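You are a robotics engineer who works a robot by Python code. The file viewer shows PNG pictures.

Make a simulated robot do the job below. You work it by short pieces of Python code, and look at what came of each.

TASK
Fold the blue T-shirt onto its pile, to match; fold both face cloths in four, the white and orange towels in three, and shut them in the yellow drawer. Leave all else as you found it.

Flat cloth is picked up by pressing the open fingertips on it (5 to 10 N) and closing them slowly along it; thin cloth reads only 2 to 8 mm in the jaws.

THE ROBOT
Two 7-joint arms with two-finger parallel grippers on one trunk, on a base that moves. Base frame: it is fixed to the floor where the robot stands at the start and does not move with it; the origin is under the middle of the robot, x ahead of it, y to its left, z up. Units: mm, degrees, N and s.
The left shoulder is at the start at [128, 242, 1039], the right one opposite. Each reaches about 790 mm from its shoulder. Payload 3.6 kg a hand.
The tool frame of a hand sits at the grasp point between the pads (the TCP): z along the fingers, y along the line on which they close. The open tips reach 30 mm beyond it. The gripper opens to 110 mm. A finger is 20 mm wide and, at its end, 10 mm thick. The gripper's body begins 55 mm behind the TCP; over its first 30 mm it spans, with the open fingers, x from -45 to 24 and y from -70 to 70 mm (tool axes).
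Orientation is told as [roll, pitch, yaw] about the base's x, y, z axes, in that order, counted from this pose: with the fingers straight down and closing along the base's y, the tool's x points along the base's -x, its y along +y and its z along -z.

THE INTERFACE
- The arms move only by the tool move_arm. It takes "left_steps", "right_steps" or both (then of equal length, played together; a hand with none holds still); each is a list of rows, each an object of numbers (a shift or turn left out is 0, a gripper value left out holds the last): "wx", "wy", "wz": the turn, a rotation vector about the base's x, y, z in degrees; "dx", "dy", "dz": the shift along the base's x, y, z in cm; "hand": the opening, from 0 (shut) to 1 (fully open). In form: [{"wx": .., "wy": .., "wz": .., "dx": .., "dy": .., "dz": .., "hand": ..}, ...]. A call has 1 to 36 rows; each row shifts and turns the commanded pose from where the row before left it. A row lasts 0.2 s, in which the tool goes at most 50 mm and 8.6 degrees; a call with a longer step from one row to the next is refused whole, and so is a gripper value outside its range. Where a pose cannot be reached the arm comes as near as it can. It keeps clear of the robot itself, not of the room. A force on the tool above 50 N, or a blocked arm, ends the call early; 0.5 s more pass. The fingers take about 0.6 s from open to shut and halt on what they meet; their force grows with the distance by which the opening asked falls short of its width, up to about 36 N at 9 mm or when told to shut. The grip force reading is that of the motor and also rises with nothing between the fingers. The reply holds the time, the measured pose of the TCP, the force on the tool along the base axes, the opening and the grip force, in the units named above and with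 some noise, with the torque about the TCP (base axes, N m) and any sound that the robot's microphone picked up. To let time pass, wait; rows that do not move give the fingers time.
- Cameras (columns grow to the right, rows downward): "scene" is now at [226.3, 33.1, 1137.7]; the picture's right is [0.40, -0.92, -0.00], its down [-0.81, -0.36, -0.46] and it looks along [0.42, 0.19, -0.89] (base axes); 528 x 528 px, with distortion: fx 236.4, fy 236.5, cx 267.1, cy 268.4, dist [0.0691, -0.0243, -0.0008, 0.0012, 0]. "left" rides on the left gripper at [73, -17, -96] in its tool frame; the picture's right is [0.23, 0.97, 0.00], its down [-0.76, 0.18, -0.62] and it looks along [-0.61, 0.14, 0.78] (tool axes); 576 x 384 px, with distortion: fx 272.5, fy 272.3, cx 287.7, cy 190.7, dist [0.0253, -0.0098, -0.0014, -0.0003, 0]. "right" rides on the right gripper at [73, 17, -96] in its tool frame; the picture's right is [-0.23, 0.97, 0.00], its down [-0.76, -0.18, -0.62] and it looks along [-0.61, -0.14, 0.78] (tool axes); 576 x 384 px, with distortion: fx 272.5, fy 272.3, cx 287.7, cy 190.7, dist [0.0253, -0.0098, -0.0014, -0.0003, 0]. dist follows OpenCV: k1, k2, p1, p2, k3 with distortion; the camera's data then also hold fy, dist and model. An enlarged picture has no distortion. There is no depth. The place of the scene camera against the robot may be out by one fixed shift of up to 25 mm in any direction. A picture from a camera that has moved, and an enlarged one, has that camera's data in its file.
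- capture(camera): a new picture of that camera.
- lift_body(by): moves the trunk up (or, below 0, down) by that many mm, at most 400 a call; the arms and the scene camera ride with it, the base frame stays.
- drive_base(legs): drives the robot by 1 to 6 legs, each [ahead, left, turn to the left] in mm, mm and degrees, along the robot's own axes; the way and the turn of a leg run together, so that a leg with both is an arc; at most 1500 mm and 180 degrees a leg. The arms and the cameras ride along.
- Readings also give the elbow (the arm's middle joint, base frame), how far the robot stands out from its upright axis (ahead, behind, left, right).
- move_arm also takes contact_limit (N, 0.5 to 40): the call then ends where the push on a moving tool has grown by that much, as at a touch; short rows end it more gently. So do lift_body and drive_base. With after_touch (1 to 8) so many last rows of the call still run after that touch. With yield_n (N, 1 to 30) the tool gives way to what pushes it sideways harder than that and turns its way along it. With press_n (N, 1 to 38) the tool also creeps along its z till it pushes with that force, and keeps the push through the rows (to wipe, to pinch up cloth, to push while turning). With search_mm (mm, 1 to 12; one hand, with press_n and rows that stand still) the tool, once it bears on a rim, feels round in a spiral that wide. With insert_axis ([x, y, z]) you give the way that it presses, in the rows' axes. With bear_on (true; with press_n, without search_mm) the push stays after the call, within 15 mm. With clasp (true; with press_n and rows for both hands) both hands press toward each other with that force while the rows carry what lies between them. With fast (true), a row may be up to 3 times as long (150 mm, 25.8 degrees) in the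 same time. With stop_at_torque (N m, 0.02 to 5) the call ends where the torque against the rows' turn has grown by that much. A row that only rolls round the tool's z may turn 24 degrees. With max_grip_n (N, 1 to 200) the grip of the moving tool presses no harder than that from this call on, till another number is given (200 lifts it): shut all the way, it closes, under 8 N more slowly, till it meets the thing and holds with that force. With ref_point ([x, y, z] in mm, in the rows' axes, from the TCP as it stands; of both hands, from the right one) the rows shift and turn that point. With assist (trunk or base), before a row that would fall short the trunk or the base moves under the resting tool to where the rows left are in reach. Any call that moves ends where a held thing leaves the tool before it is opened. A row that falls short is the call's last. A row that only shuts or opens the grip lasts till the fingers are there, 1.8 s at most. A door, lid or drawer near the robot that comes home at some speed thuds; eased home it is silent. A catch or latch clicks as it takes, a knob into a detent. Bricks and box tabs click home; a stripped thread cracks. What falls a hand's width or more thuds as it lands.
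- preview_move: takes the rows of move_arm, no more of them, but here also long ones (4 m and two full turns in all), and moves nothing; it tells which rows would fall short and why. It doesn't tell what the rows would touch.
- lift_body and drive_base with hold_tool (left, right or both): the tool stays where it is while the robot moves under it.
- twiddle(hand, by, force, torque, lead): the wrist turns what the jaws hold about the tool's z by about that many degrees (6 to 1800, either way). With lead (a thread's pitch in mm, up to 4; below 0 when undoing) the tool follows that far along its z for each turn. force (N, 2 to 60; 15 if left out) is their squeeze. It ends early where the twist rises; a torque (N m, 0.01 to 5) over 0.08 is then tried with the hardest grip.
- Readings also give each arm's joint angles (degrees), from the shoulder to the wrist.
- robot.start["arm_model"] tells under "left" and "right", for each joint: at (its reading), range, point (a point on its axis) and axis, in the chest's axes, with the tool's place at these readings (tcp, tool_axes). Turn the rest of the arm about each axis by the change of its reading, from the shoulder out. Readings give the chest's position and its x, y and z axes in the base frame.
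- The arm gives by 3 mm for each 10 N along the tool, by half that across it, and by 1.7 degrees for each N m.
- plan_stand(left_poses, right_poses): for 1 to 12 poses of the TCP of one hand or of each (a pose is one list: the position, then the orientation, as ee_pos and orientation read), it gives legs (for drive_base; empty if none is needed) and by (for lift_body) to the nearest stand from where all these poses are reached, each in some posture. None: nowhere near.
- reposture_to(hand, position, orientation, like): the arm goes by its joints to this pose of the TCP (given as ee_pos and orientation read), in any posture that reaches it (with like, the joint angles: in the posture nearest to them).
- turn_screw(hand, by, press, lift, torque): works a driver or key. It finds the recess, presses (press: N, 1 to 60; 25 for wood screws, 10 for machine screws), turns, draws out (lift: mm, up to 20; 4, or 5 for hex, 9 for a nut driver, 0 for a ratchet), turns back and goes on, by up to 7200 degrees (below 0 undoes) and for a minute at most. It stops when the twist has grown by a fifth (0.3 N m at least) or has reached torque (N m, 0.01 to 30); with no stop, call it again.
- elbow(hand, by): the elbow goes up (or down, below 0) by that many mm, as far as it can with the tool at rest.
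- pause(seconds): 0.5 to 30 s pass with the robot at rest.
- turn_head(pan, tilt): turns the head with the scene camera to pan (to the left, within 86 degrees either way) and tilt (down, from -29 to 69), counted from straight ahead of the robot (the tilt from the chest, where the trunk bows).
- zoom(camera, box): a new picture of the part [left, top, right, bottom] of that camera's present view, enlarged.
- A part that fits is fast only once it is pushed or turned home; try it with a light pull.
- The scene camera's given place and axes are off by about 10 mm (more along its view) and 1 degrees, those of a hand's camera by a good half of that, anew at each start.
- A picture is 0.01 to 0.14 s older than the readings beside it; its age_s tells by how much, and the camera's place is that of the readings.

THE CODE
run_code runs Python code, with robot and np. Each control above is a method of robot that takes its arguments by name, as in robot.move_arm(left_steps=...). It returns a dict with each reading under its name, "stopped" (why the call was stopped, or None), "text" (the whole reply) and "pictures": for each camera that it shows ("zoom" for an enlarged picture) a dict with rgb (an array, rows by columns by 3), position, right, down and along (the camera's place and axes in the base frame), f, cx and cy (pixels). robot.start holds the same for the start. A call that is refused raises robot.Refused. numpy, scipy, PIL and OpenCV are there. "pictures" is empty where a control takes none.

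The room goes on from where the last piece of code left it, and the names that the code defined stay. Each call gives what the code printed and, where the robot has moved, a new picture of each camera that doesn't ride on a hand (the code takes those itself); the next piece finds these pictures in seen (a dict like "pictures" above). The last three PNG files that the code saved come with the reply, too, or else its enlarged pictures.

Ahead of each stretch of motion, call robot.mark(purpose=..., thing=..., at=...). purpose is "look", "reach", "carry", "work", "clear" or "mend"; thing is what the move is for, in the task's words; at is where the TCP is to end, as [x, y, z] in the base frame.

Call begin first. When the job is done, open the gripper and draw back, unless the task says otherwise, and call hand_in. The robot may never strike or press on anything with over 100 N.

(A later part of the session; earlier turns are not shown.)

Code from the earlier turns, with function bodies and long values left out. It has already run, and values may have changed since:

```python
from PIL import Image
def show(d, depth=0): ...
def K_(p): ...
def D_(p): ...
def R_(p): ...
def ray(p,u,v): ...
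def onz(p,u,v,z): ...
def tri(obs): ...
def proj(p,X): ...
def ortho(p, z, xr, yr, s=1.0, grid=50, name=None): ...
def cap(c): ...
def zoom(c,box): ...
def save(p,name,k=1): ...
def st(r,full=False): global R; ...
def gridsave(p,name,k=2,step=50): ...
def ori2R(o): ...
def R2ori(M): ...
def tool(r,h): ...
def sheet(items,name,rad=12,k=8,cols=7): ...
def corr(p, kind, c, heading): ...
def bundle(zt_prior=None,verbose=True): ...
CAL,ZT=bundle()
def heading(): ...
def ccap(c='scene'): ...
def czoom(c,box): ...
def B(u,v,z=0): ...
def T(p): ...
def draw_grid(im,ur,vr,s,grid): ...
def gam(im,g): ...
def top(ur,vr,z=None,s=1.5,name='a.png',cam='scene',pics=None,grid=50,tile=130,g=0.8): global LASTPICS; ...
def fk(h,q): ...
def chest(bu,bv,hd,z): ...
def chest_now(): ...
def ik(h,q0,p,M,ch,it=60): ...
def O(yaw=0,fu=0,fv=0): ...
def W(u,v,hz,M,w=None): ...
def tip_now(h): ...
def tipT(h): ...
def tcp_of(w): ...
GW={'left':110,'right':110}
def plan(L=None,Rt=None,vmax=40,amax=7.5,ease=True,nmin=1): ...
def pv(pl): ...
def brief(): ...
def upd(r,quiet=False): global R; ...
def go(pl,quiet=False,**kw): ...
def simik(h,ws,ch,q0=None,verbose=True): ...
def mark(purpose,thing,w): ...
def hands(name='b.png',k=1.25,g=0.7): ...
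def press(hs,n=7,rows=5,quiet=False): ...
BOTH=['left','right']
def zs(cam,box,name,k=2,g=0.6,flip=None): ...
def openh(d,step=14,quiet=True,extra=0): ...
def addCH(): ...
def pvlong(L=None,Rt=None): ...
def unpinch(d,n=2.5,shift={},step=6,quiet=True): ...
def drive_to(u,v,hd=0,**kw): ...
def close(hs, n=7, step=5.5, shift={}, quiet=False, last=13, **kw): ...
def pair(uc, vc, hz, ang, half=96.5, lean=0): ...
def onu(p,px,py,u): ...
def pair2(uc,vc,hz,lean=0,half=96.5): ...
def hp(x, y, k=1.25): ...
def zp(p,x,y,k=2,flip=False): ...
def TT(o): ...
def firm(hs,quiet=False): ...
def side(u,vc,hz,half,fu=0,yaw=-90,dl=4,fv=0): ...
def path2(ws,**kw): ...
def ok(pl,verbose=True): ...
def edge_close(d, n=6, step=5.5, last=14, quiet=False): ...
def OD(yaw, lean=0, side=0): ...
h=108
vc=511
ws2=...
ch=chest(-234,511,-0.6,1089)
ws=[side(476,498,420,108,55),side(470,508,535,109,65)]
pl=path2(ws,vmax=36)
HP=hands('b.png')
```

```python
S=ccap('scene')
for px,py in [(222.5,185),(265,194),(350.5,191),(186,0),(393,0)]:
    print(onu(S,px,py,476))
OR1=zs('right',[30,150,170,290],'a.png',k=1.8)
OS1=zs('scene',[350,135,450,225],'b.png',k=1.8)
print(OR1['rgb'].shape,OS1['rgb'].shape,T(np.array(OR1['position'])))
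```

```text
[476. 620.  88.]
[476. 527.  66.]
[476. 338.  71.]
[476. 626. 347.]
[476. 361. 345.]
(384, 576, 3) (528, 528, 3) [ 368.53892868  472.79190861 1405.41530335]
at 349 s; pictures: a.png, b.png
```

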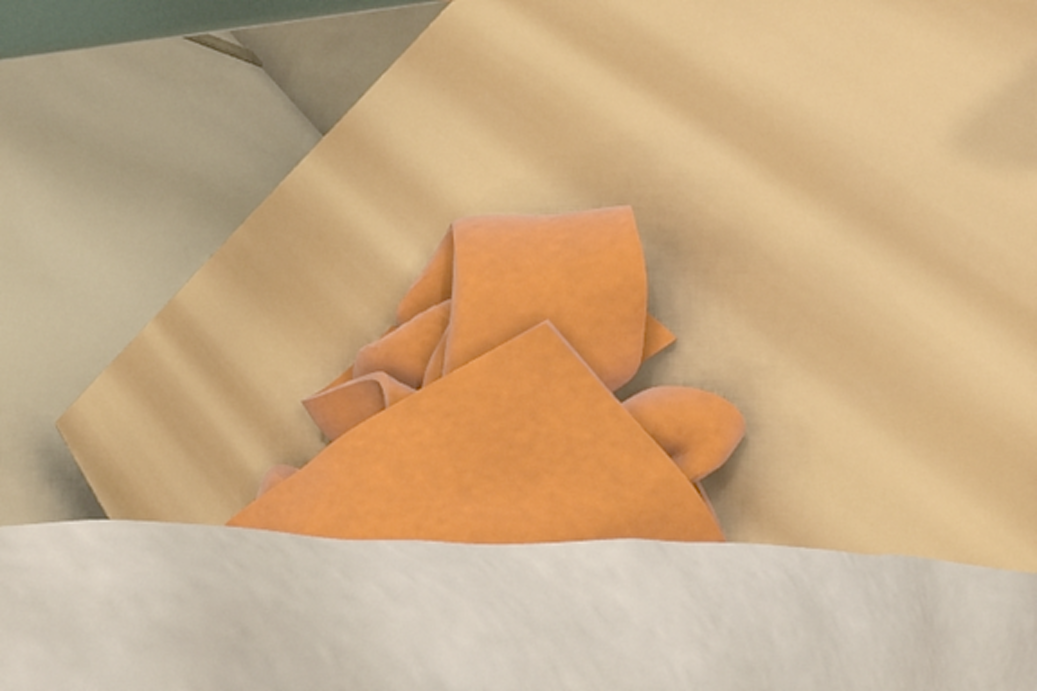

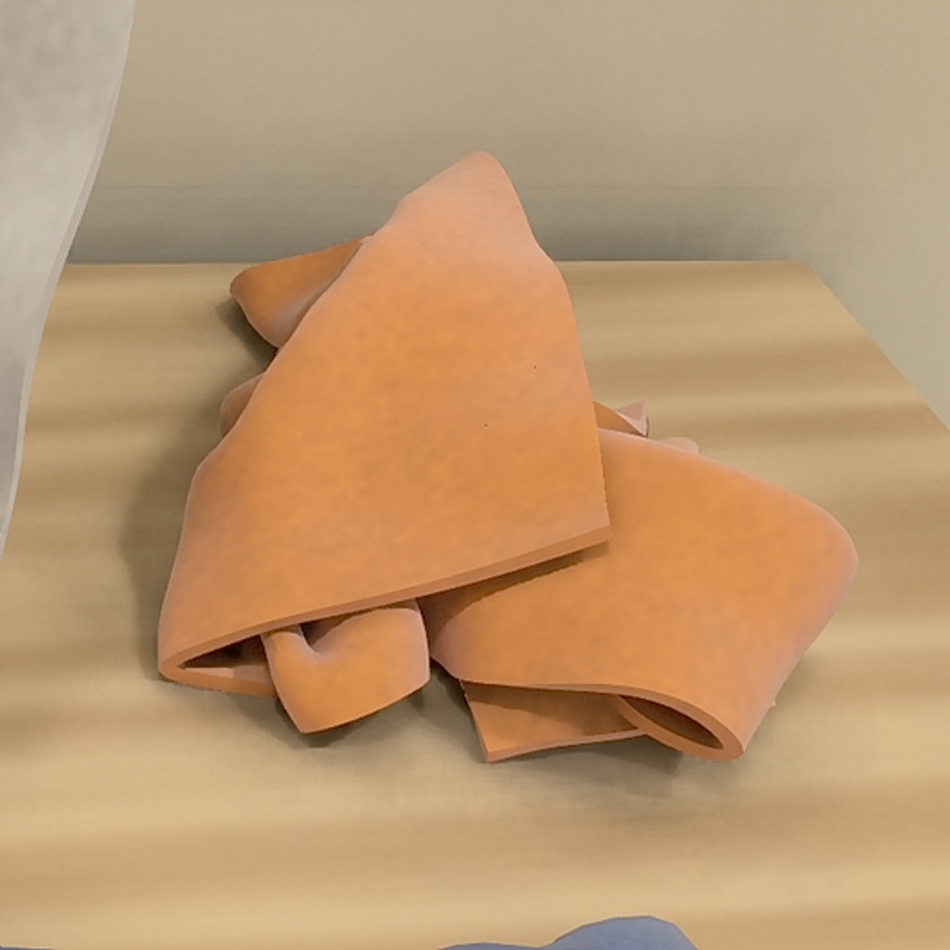

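```python
print(TT([zp(OR1,548,322,1.8,True),zp(OS1,608,527,1.8)]),TT([zp(OR1,676,341,1.8,True),zp(OS1,488,753,1.8)]),TT([zp(OR1,633,206,1.8,True),zp(OS1,742,755,1.8)]))
mark('carry','white towel',W(470,1020,535,O(-90,65)))
drive_to(-240,1150)
S=ccap('scene'); zs('scene',[150,0,430,280],'a.png',k=1.6);
```

```text
(array([503., 190.,  65.]), [0.5, 0.5]) (array([490., 200.,   9.]), [1.0, 1.0]) (array([463., 157.,  29.]), [0.9, 0.9])
t=353.2 stop=None base=[-249. 1163.] hd=0.9 chestz=1089.3
 l: tip=[ 452.4 1289.8  538.7] o=[ 65.2  -0.1 -88.6] F=[0.1, -0.8, 0.3] w=2.8 g=28.3 q=[133, 15, -66, 64, 85, -104, -14]
 r: tip=[ 458.  1072.6  535.9] o=[ 64.8  -0.2 -88.2] F=[-0.7, 3.2, -0.1] w=4.2 g=26.3 q=[142, 14, -84, 62, -139, 91, -69]
at 354 s; pictures: scene, a.png
```

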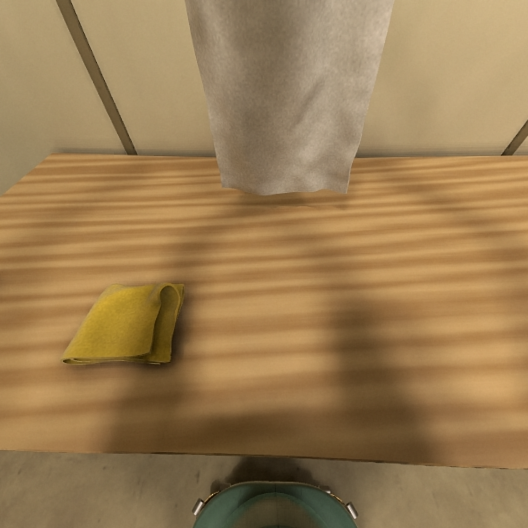

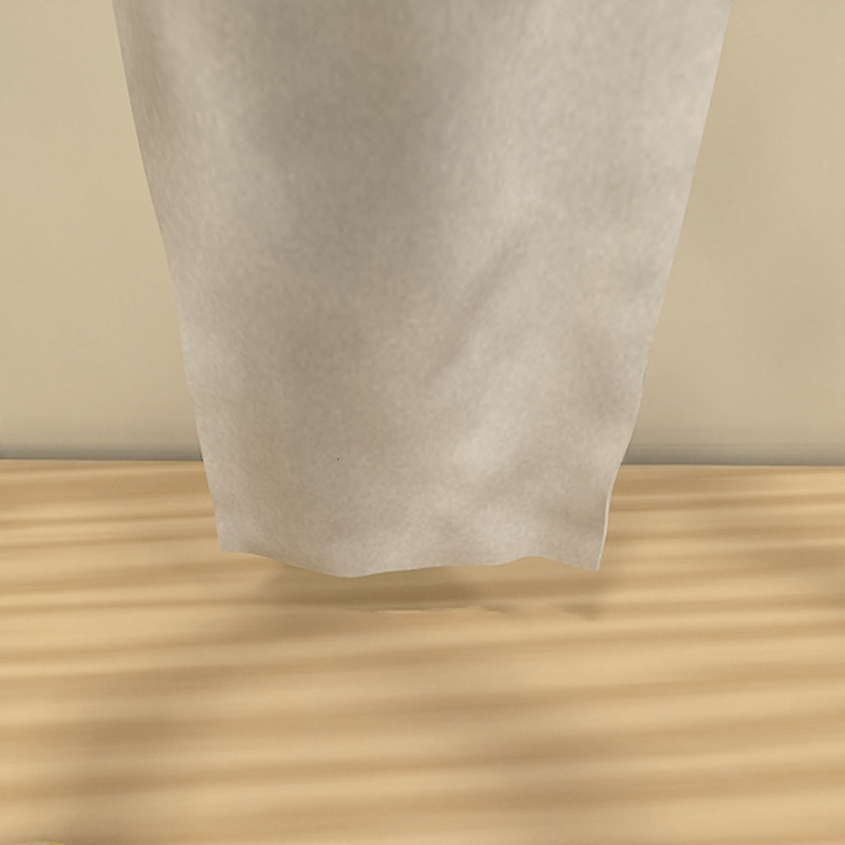

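```python
h=108; vc=1152
ws=[side(435,1165,508,h,63),side(385,vc,468,h,58),side(310,vc,410,h,48),side(235,vc,340,h,32)]
mark('work','white towel',ws[-1][1])
pl=path2(ws,vmax=26)
if ok(pl): go(pl)
S=ccap('scene'); zs('scene',[120,0,440,320],'a.png',k=1.6); HP=hands('b.png')
```

```text
rows 13 every row is in reach
t=358.2 stop=None base=[-249. 1163.] hd=0.9 chestz=1089.4
 l: tip=[ 234.7 1259.   344.3] o=[ 32.4  -0.1 -90. ] F=[0.1, -0.5, 0.5] w=2.8 g=28.3 q=[140, 30, -81, 112, 139, -122, 34]
 r: tip=[ 234.4 1043.   340.2] o=[ 32.5   0.  -90. ] F=[-0.9, 1.2, -0.4] w=4.2 g=26.0 q=[143, 35, -84, 115, -122, 120, -50]
  >> left joints allow a turn about the tool's z of: [230.0, -160.0]
  >> right joints allow a turn about the tool's z of: [250.0, -130.0]
at 360 s; pictures: scene, a.png, b.png
```

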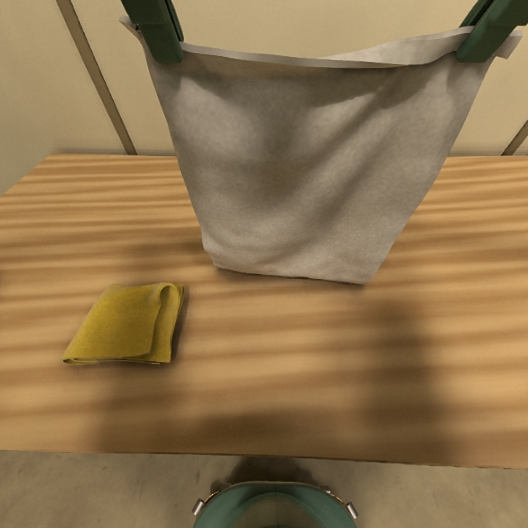

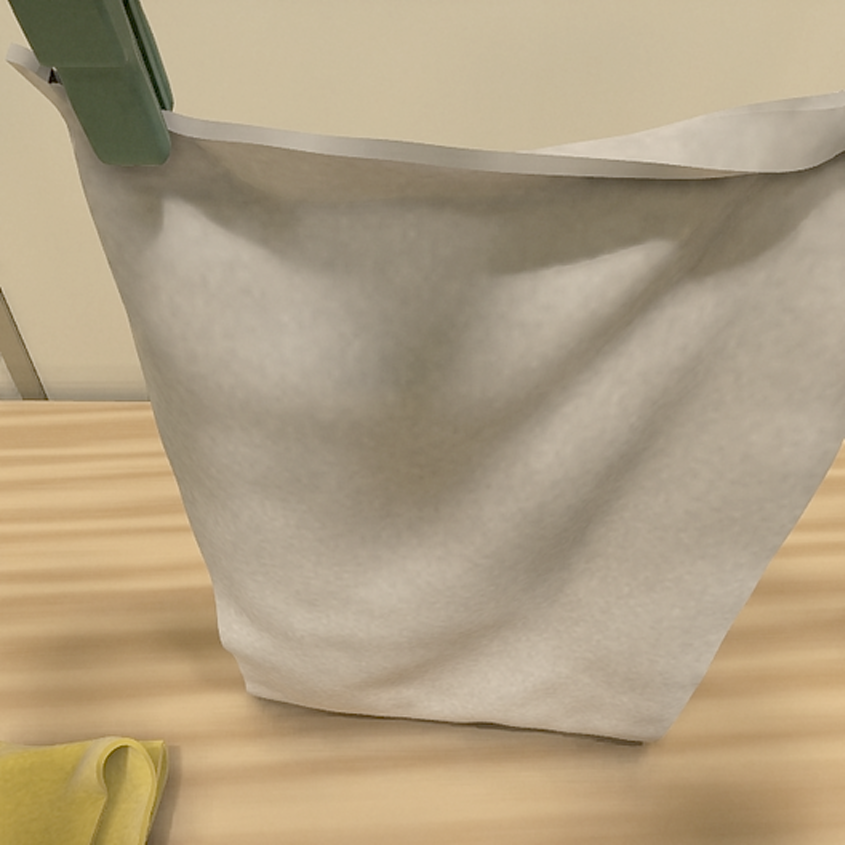

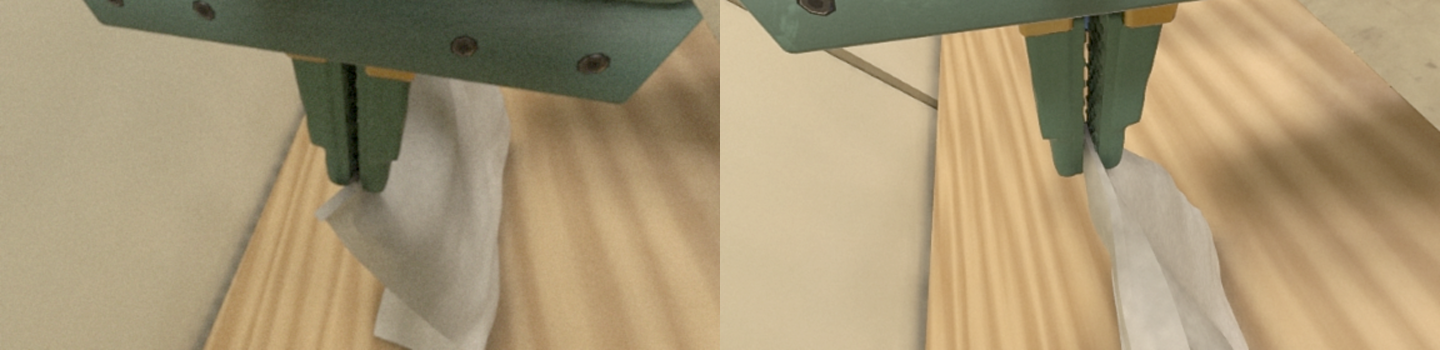

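```python
a=top((100,520),(950,1400),s=1.6,name='a.png',z=ZT+4,pics=[HP[0]])
b=top((100,520),(950,1400),s=1.6,name='b.png',z=ZT+4,pics=[S])
Image.fromarray(np.hstack([gam(p['rgb'],.7)[::-1,::-1] for p in HP])).save('c.png')
```

```text
at 360 s; pictures: a.png, b.png, c.png
```

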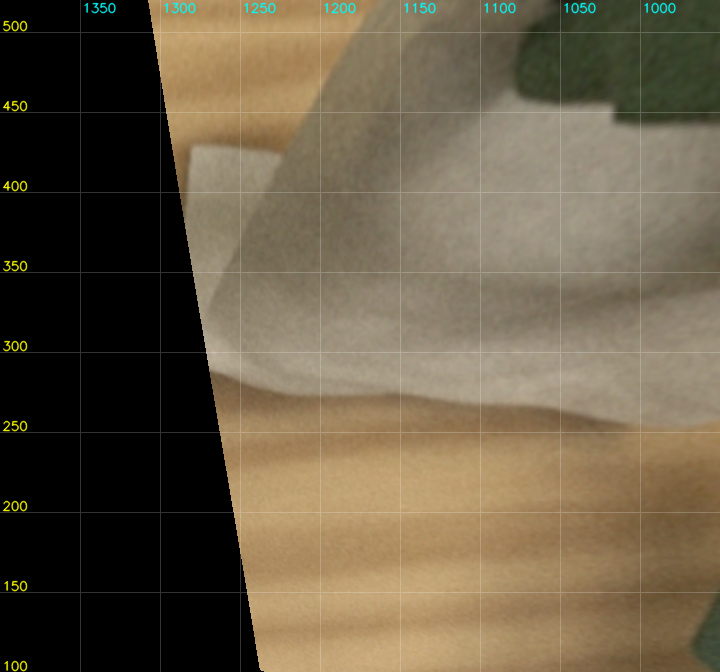

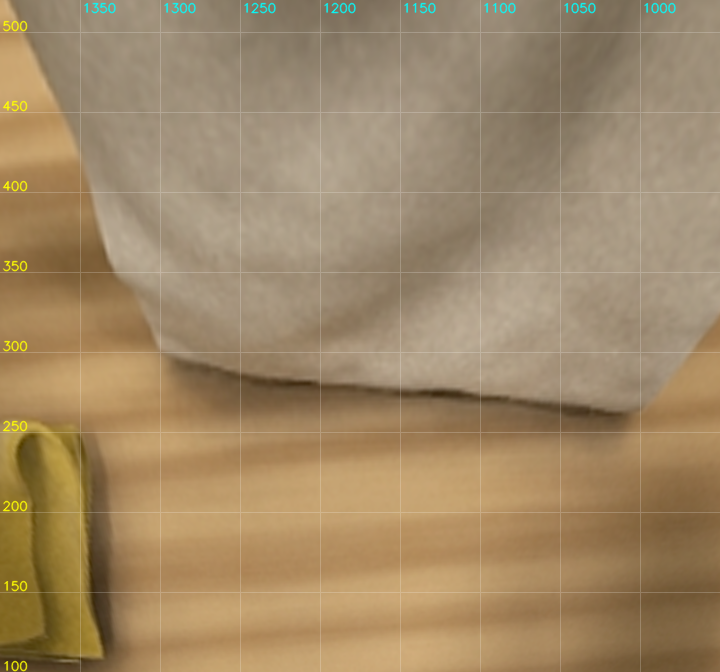

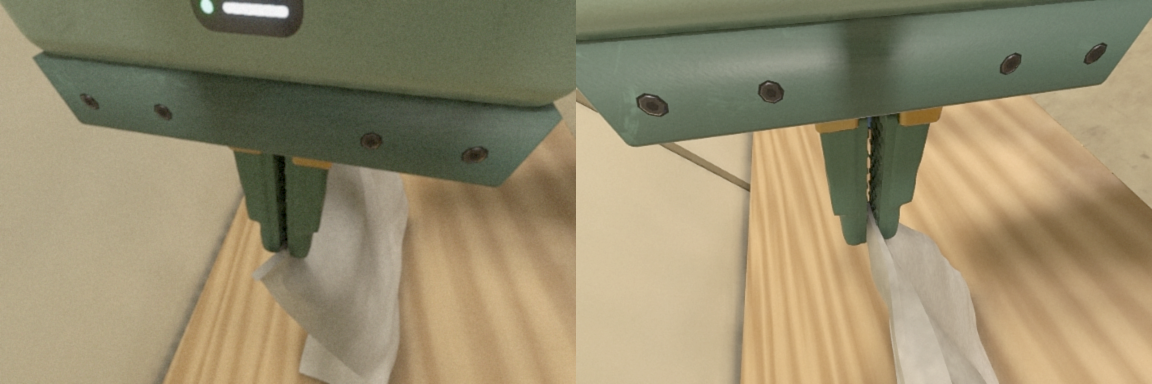

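```python
h=108; vc=1155
ws=[side(195,vc,338,h,26,dl=14),side(150,vc,325,h,20,dl=22)]
mark('work','white towel',ws[-1][1])
pl=path2(ws,vmax=24)
if ok(pl): go(pl)
S=ccap('scene'); HP=hands('c.png')
a=top((100,520),(950,1400),s=1.6,name='a.png',z=ZT+4,pics=[HP[0]])
b=top((100,520),(950,1400),s=1.6,name='b.png',z=ZT+4,pics=[S])
```

```text
rows 5 every row is in reach
t=361.2 stop=None base=[-249. 1163.] hd=0.9 chestz=1089.6
 l: tip=[ 149.8 1264.   347.6] o=[ 19.6  -0.1 -90. ] F=[0.0, -0.4, 0.2] w=2.8 g=28.2 q=[149, 31, -82, 114, 161, -123, 38]
 r: tip=[ 150.2 1047.8  325.1] o=[ 19.5   0.2 -90. ] F=[-0.2, 0.6, -0.3] w=4.2 g=26.2 q=[142, 35, -77, 120, -111, 128, -45]
  >> left joints allow a turn about the tool's z of: [220.0, -150.0]
  >> right joints allow a turn about the tool's z of: [240.0, -130.0]
at 363 s; pictures: scene, c.png, a.png, b.png
```

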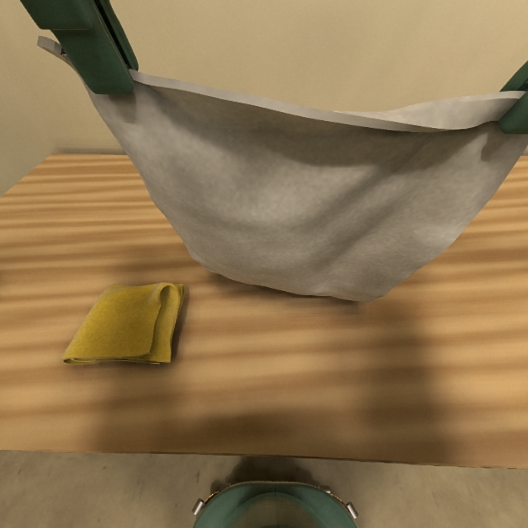

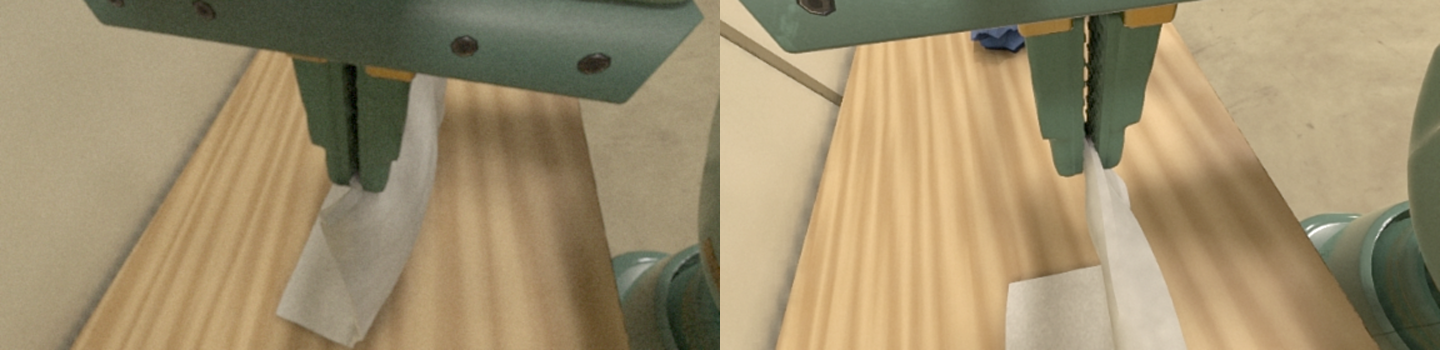

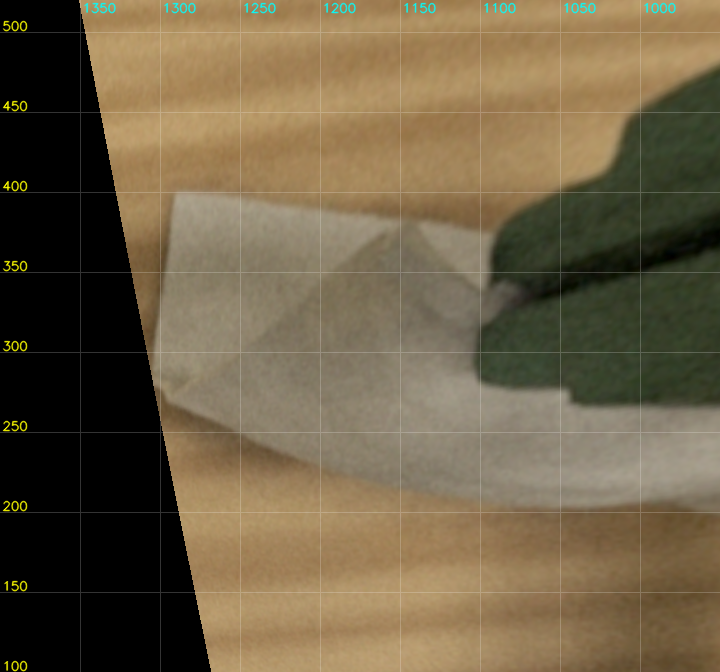

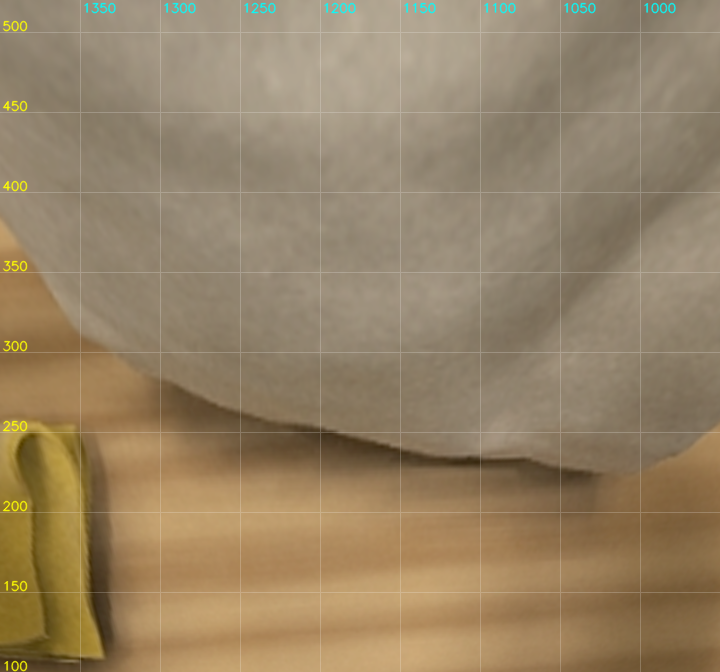

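```python
a=top((100,520),(900,1350),s=1.6,name='a.png',z=ZT+2,pics=[HP[1]])
zs('left',[220,60,420,200],'b.png',k=1.5); zs('right',[200,40,400,200],'c.png',k=1.5);
```

```text
at 363 s; pictures: a.png, b.png, c.png
```

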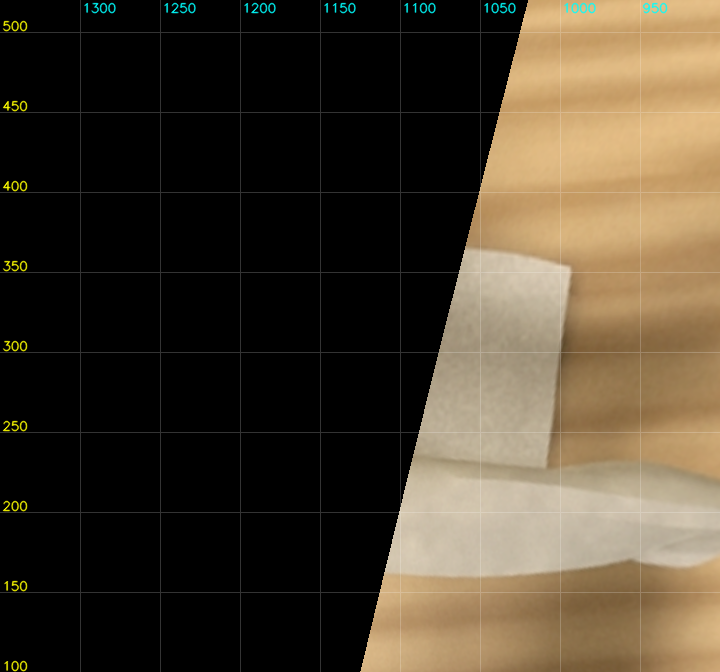

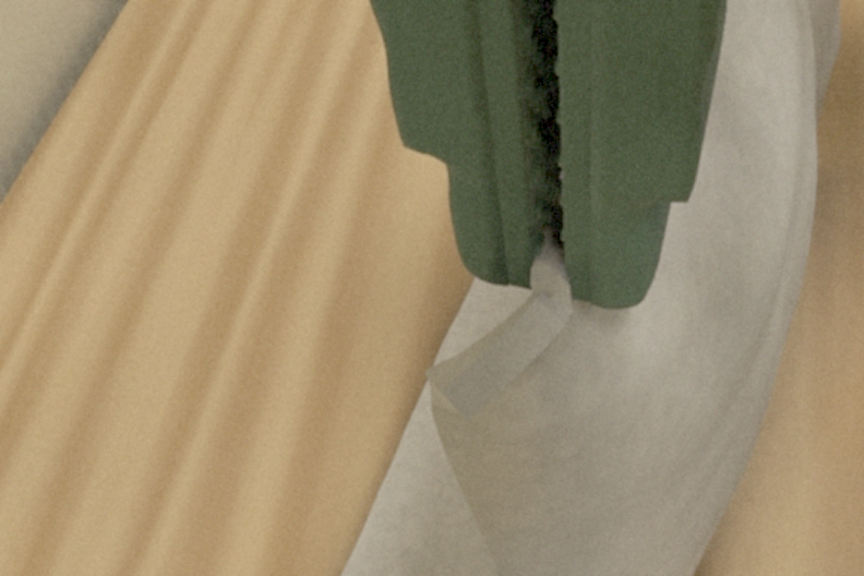

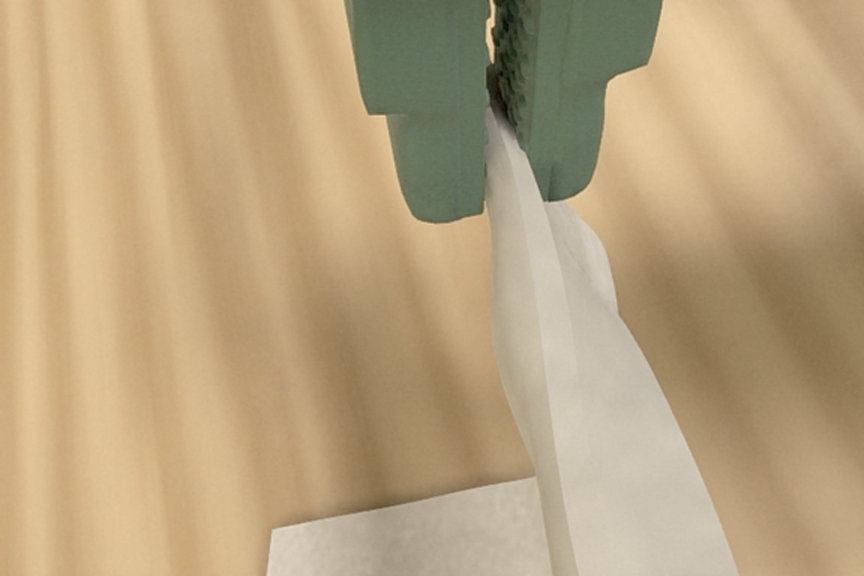

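```python
class TF:
    def __init__(s,cl,cr):
        cl=np.array(cl,float); cr=np.array(cr,float); s.P0=(cl+cr)/2; s.b=(cl-cr)/np.linalg.norm(cl-cr); s.a=np.array([s.b[1],-s.b[0]]); s.ang=np.degrees(np.arctan2(s.a[1],s.a[0]))
    def W(s,S,t,z,lean=0,w=None,side=0):
        p=s.P0-S*s.a+t*s.b; f=s.a*lean+s.b*side
        return W(p[0],p[1],z,O(-90+s.ang,f[0],f[1]),w)
    def st(s,p): d=np.array(p[:2])-s.P0; return np.round([-d@s.a,d@s.b],1)
F=TF((399,1291),(356,994)); print(F.ang,F.st(tipT('left')),F.st(tipT('right')))
L=[F.W(272,100,285,8),F.W(302,108,205,-4),F.W(290,109,140,-10),F.W(245,109,80,-16),F.W(200,109,42,-22),F.W(183,109,32,-24)]
Rt=[F.W(258,-115,262,8),F.W(300,-108,181,-4),F.W(296,-107,116,-10),F.W(258,-107,64,-16),F.W(218,-107,36,-22),F.W(203,-107,28,-24)]
mark('work','white towel',Rt[-1])
pl=plan(L,Rt,vmax=26)
if ok(pl): go(pl)
HP=hands('b.png'); top((0,450),(950,1450),s=2,name='a.png',z=ZT+6);
```

```text
-8.238105580641578 [242.8  87.6] [ 211.4 -126.3]
rows 17 every row is in reach
t=366.9 stop=None base=[-249. 1163.] hd=0.9 chestz=1088.6
 l: tip=[ 212.3 1276.4   31.8] o=[-23.8   0.4 -98.6] F=[0.0, -0.1, 0.1] w=2.8 g=27.8 q=[102, 24, -95, 89, 148, -120, 7]
 r: tip=[ 161.2 1065.5   28.3] o=[-23.9   0.  -98.2] F=[0.0, -0.8, -0.6] w=4.2 g=26.2 q=[98, 32, -92, 105, -108, 109, -43]
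  >> left joints allow a turn about the tool's z of: [210.0, -200.0]
  >> right joints allow a turn about the tool's z of: [240.0, -130.0]
at 367 s; pictures: scene, b.png, a.png
```

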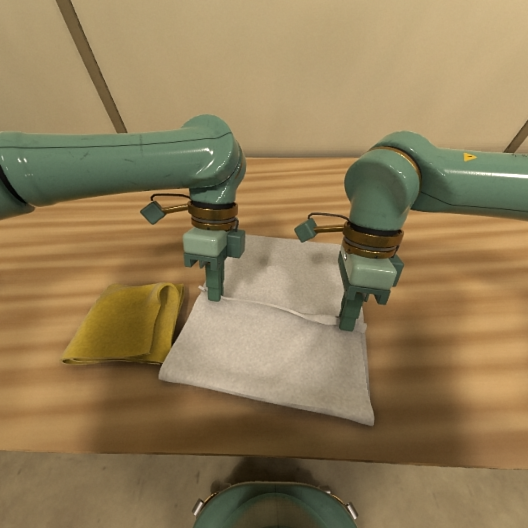

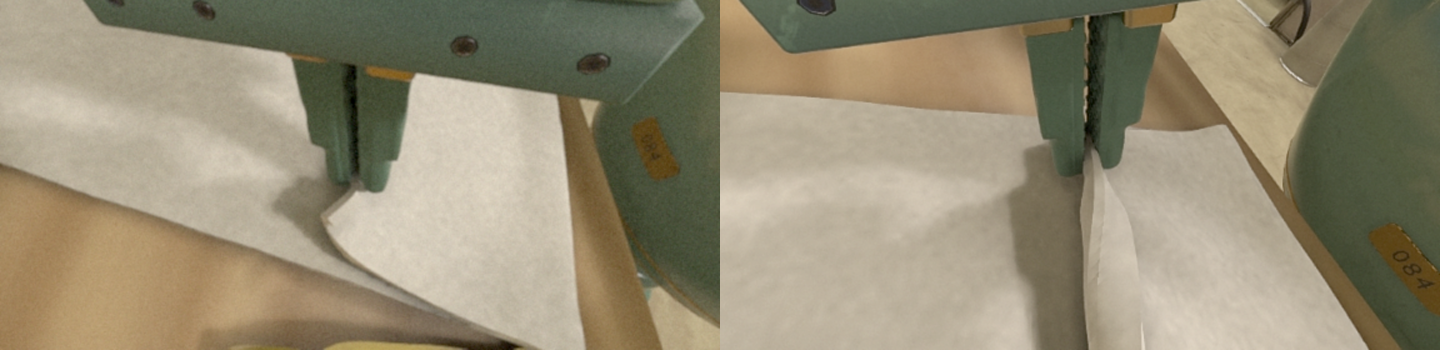

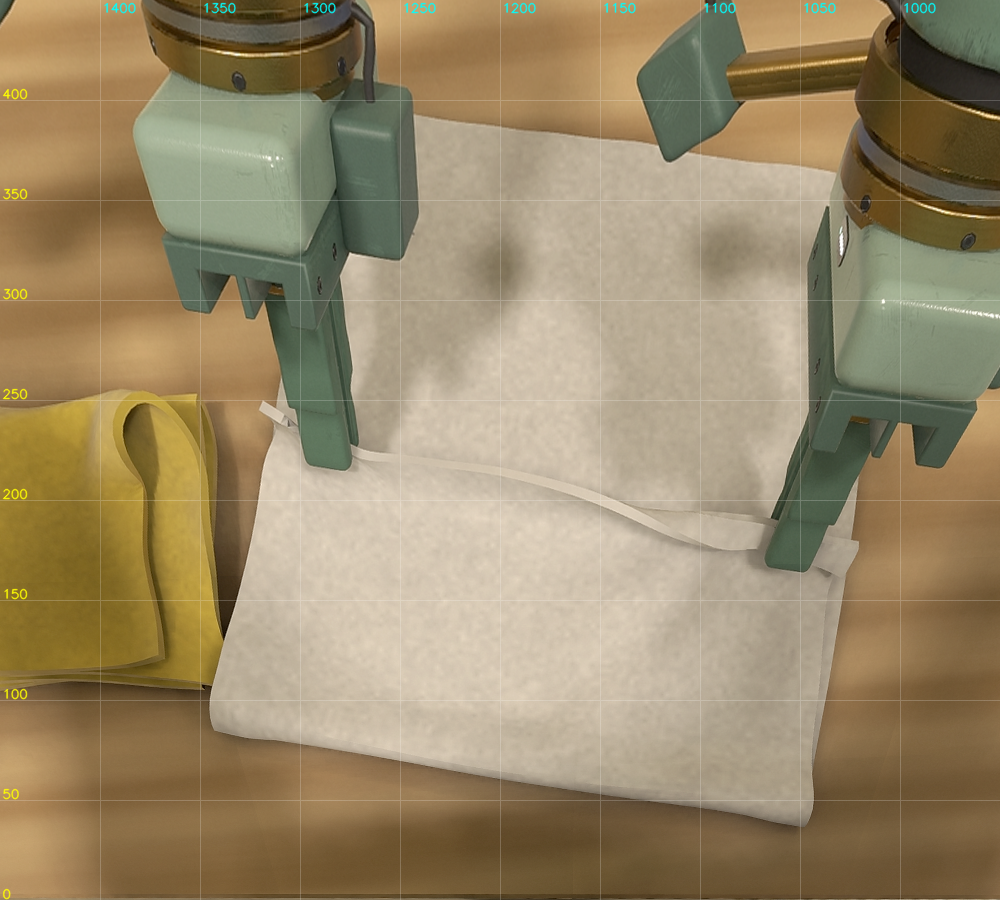

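```python
L=[F.W(179,108,24,-22)]; Rt=[F.W(198,-109,19,-22)]
mark('work','white towel',Rt[-1])
go(plan(L,Rt,vmax=8),quiet=True)
mark('clear','white towel',F.W(190,-109,19,-18))
GW['left']=3;GW['right']=4
go(plan([F.W(171,108,25,-18,26)],[F.W(190,-109,19,-18,26)],vmax=3,ease=False))
HP=hands('b.png'); top((0,450),(950,1450),s=2,name='a.png',z=ZT+6);
```

```text
t=368.7 stop=None base=[-249. 1163.] hd=0.9 chestz=1088.9
 l: tip=[ 224.2 1273.6   24.9] o=[-18.    0.2 -98. ] F=[0.1, -0.1, 0.4] w=25.5 g=0.1 q=[99, 25, -92, 92, 140, -118, 8]
 r: tip=[ 173.8 1062.5   20. ] o=[-17.9   0.4 -98.2] F=[0.1, -0.5, -0.5] w=26.2 g=0.0 q=[99, 33, -93, 107, -112, 106, -40]
  >> left joints allow a turn about the tool's z of: [210.0, -200.0]
  >> right joints allow a turn about the tool's z of: [240.0, -130.0]
at 369 s; pictures: scene, b.png, a.png
```

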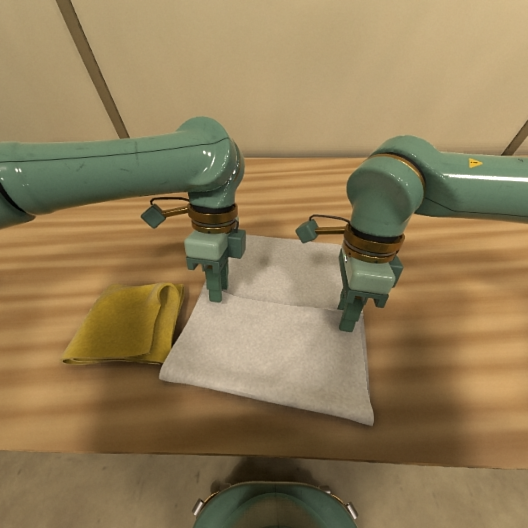

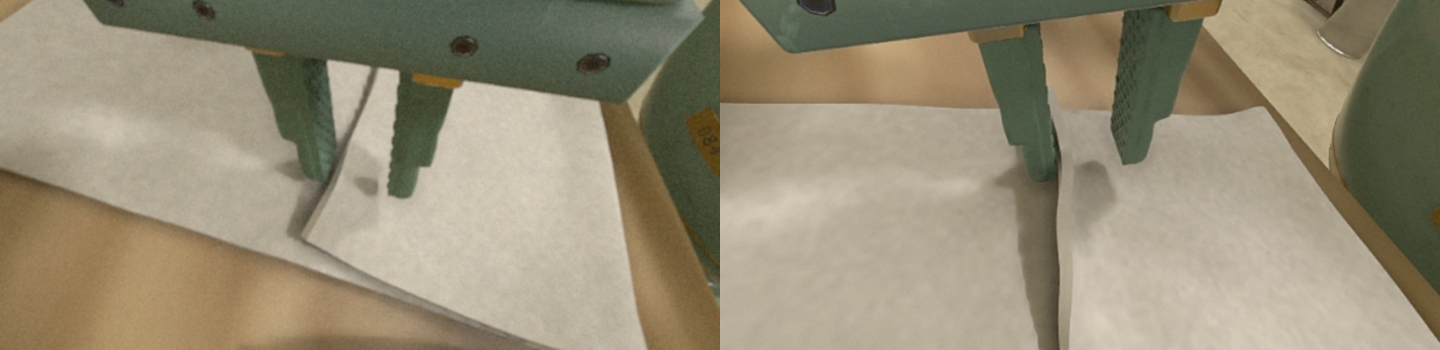

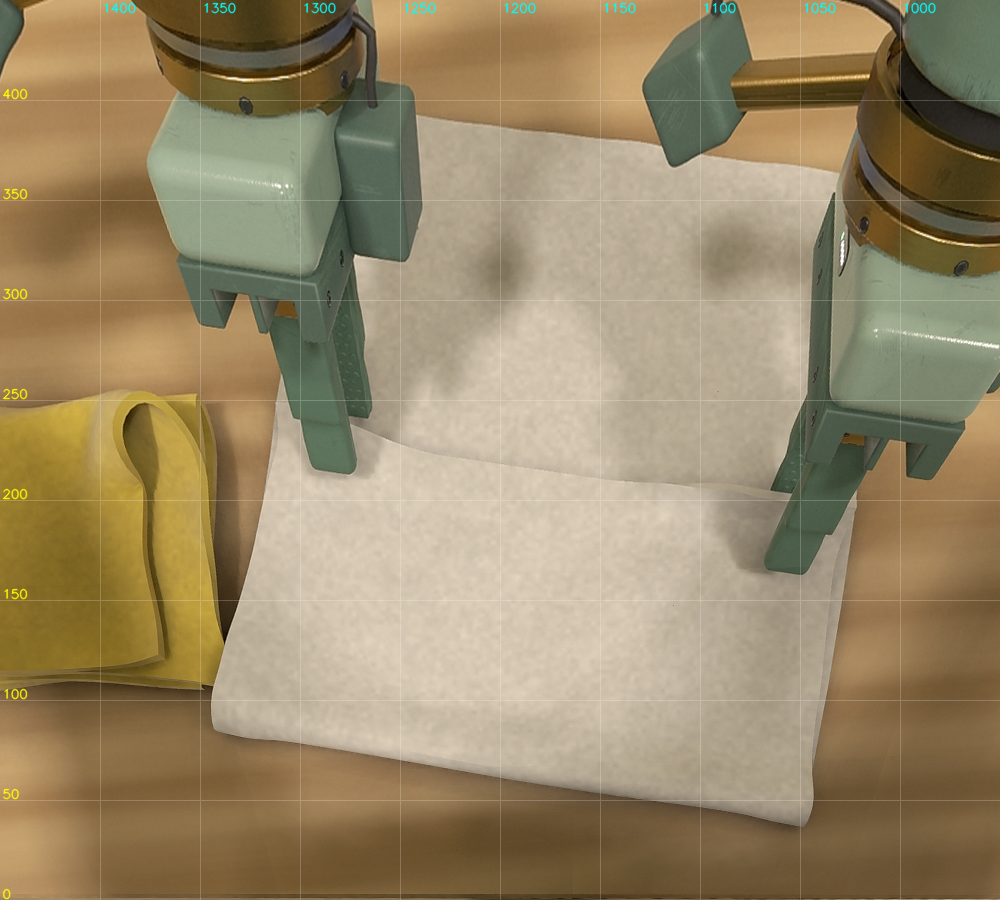

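```python
L=[F.W(140,108,28,-15),F.W(75,109,44,-10,38),F.W(17,110,32,-6,38)]
Rt=[F.W(158,-109,22,-15),F.W(85,-109,40,-10,38),F.W(17,-110,27,-6,38)]
mark('reach','white towel',Rt[-1])
pl=plan(L,Rt,vmax=32)
if ok(pl): go(pl)
HP=hands('b.png')
a=top((300,460),(1180,1340),s=4,name=None,z=ZT+4+4,pics=[HP[0]]); b=top((280,440),(950,1110),s=4,name=None,z=ZT-2+4,pics=[HP[1]])
Image.fromarray(np.hstack([draw_grid(gam(a,.8),(300,460),(1180,1340),4,20),draw_grid(gam(b,.8),(280,440),(950,1110),4,20)])).save('c.png')
top((0,450),(950,1450),s=2,name='a.png',z=ZT+6);
```

```text
rows 7 every row is in reach
t=370.8 stop=None base=[-249. 1163.] hd=0.9 chestz=1088.9
 l: tip=[ 375.7 1254.6   31.9] o=[ -5.9   0.2 -98.1] F=[-0.2, 0.0, 0.4] w=37.8 g=0.1 q=[98, 9, -84, 53, 125, -117, -16]
 r: tip=[ 344.8 1035.2   26.2] o=[ -6.1  -0.3 -98.2] F=[0.0, -0.3, -0.5] w=38.1 g=0.1 q=[105, 23, -98, 73, -115, 104, -64]
  >> left joints allow a turn about the tool's z of: [170.0, -210.0]
  >> right joints allow a turn about the tool's z of: [250.0, -110.0]
at 371 s; pictures: scene, b.png, c.png, a.png
```

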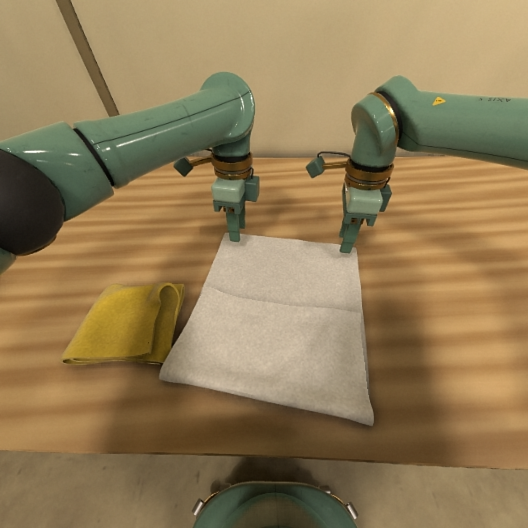

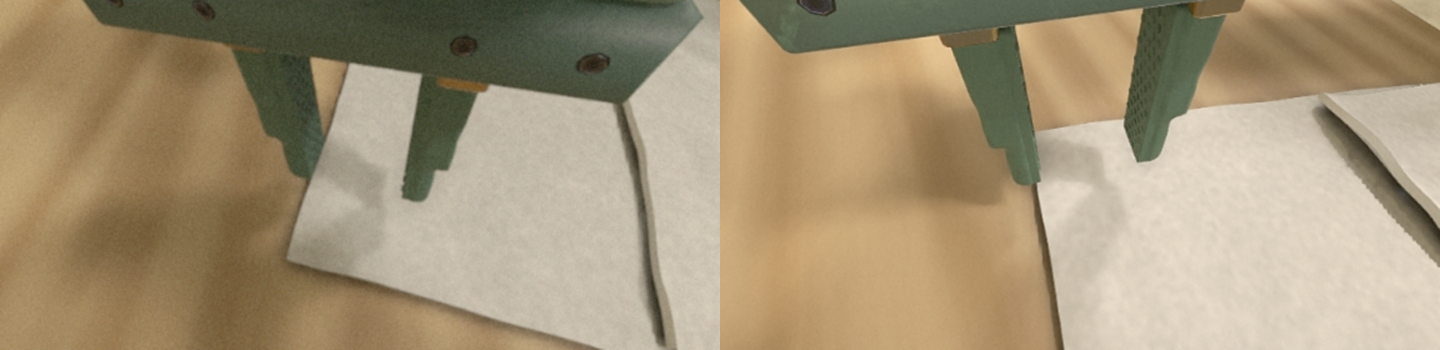

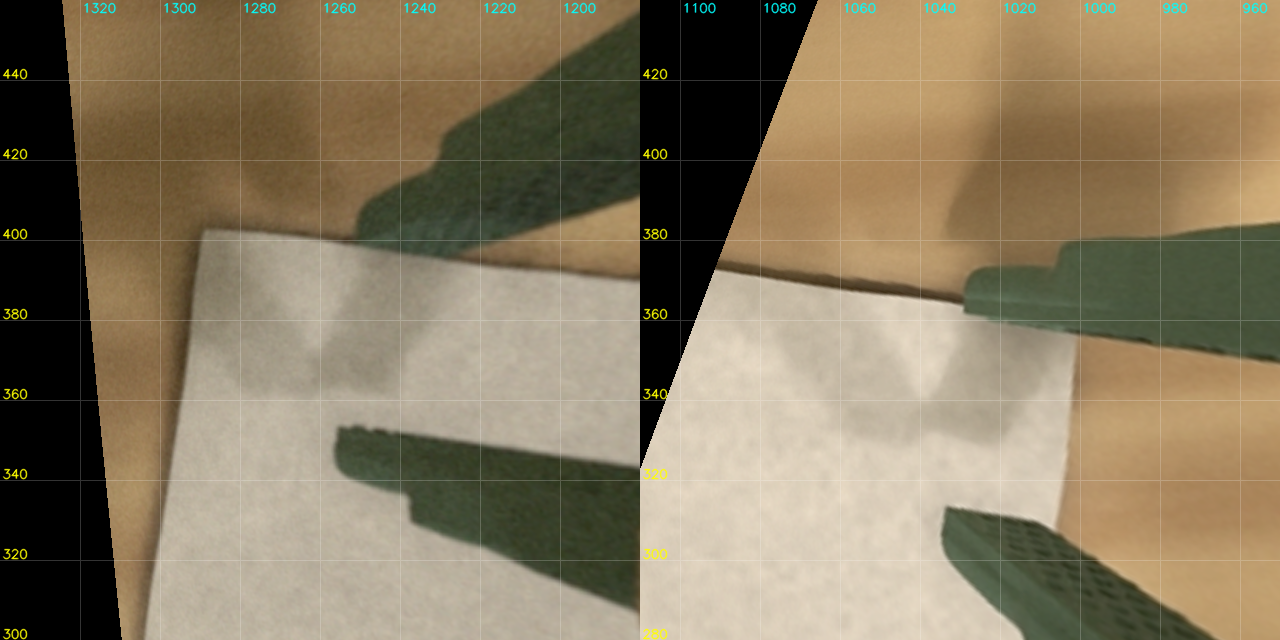

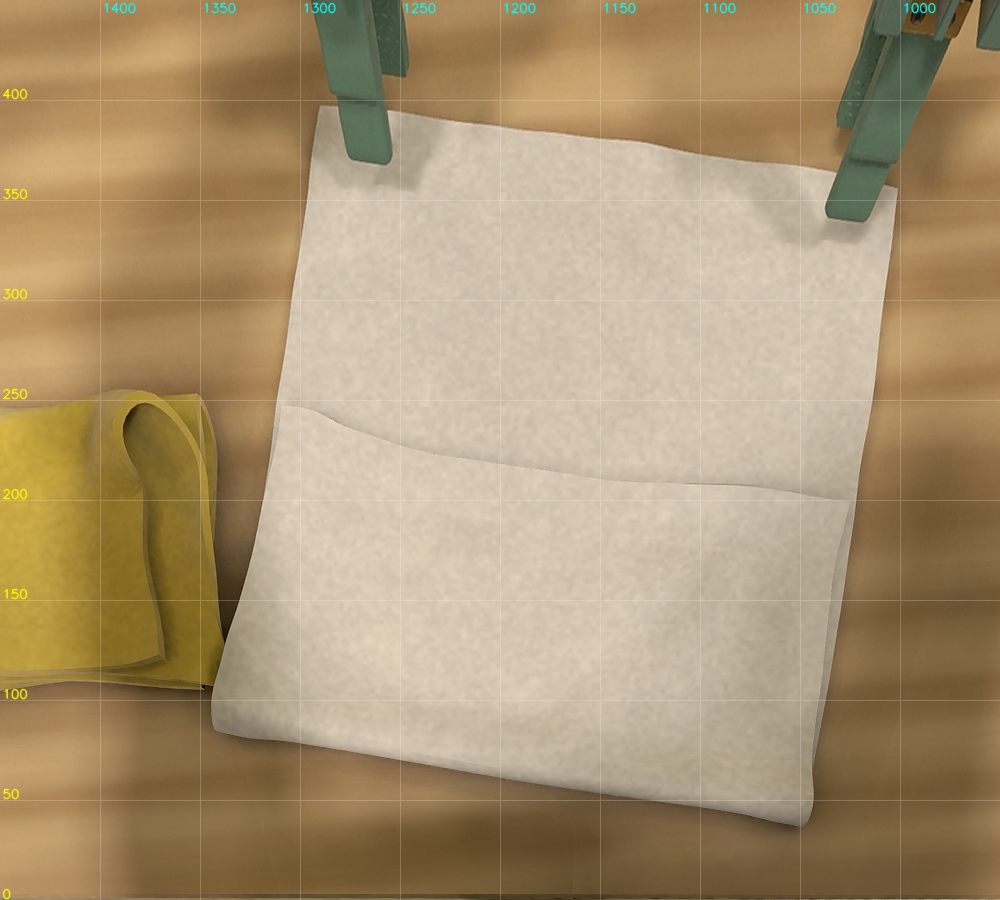

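```python
print(F.st((400,1257)),F.st((364.5,1033)))
L=[F.W(10,110,10,-6)]; Rt=[F.W(13,-110,5,-6)]
mark('reach','white towel',Rt[-1])
go(plan(L,Rt,vmax=14),quiet=True)
press(BOTH,6,4); print(F.st(tipT('left')),F.st(tipT('right')))
d=-14*F.a; Me=F.W(0,0,0,-11)[1]
edge_close({'left':(d[0],d[1],Me),'right':(d[0],d[1],Me)},6,last=13); firm(BOTH)
HP=hands('b.png'); zs('scene',[190,190,390,300],'a.png',k=1.8);
```

```text
[ -5.9 116.5] [  -2.8 -110.2]
t=372.5 stop=None base=[-249. 1163.] hd=0.9 chestz=1089.1
 l: tip=[ 383.2 1252.4    7.1] o=[ -5.6   0.1 -98.5] F=[1.7, 1.2, 6.1] w=37.8 g=0.8 q=[96, 6, -83, 47, 120, -114, -21]
 r: tip=[3.482e+02 1.036e+03 7.000e-01] o=[ -5.7  -0.1 -98.2] F=[0.1, -1.6, 7.8] w=38.1 g=0.2 q=[102, 22, -98, 71, -115, 101, -64]
  >> left joints allow a turn about the tool's z of: [150.0, -210.0]
  >> right joints allow a turn about the tool's z of: [250.0, -110.0]
[ 10.1 109.6] [  13.7 -109.6]
t=374.4 stop=None base=[-249. 1163.] hd=0.9 chestz=1088.8
 l: tip=[ 368.7 1254.6    6.8] o=[-11.1  -0.4 -98.2] F=[1.5, -1.4, 5.4] w=4.2 g=36.0 q=[96, 5, -84, 44, 127, -120, -19]
 r: tip=[3.3490e+02 1.0374e+03 5.0000e-01] o=[-11.1   0.2 -98.2] F=[1.4, 0.2, 3.8] w=5.9 g=6.3 q=[102, 21, -99, 68, -112, 104, -68]
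  >> left joints allow a turn about the tool's z of: [160.0, -210.0]
  >> right joints allow a turn about the tool's z of: [260.0, -100.0]
t=376.3 stop=None base=[-249. 1163.] hd=0.9 chestz=1088.8
 l: tip=[ 368.8 1254.6    6.8] o=[-11.1  -0.4 -98.2] F=[1.1, -1.2, 5.3] w=4.2 g=36.1 q=[96, 5, -84, 44, 127, -120, -19]
 r: tip=[3.3480e+02 1.0373e+03 1.0000e+00] o=[-11.3   0.1 -98.2] F=[0.4, 0.2, 0.9] w=4.2 g=35.5 q=[102, 21, -99, 68, -112, 104, -68]
  >> right joints allow a turn about the tool's z of: [260.0, -100.0]
at 376 s; pictures: scene, b.png, a.png
```

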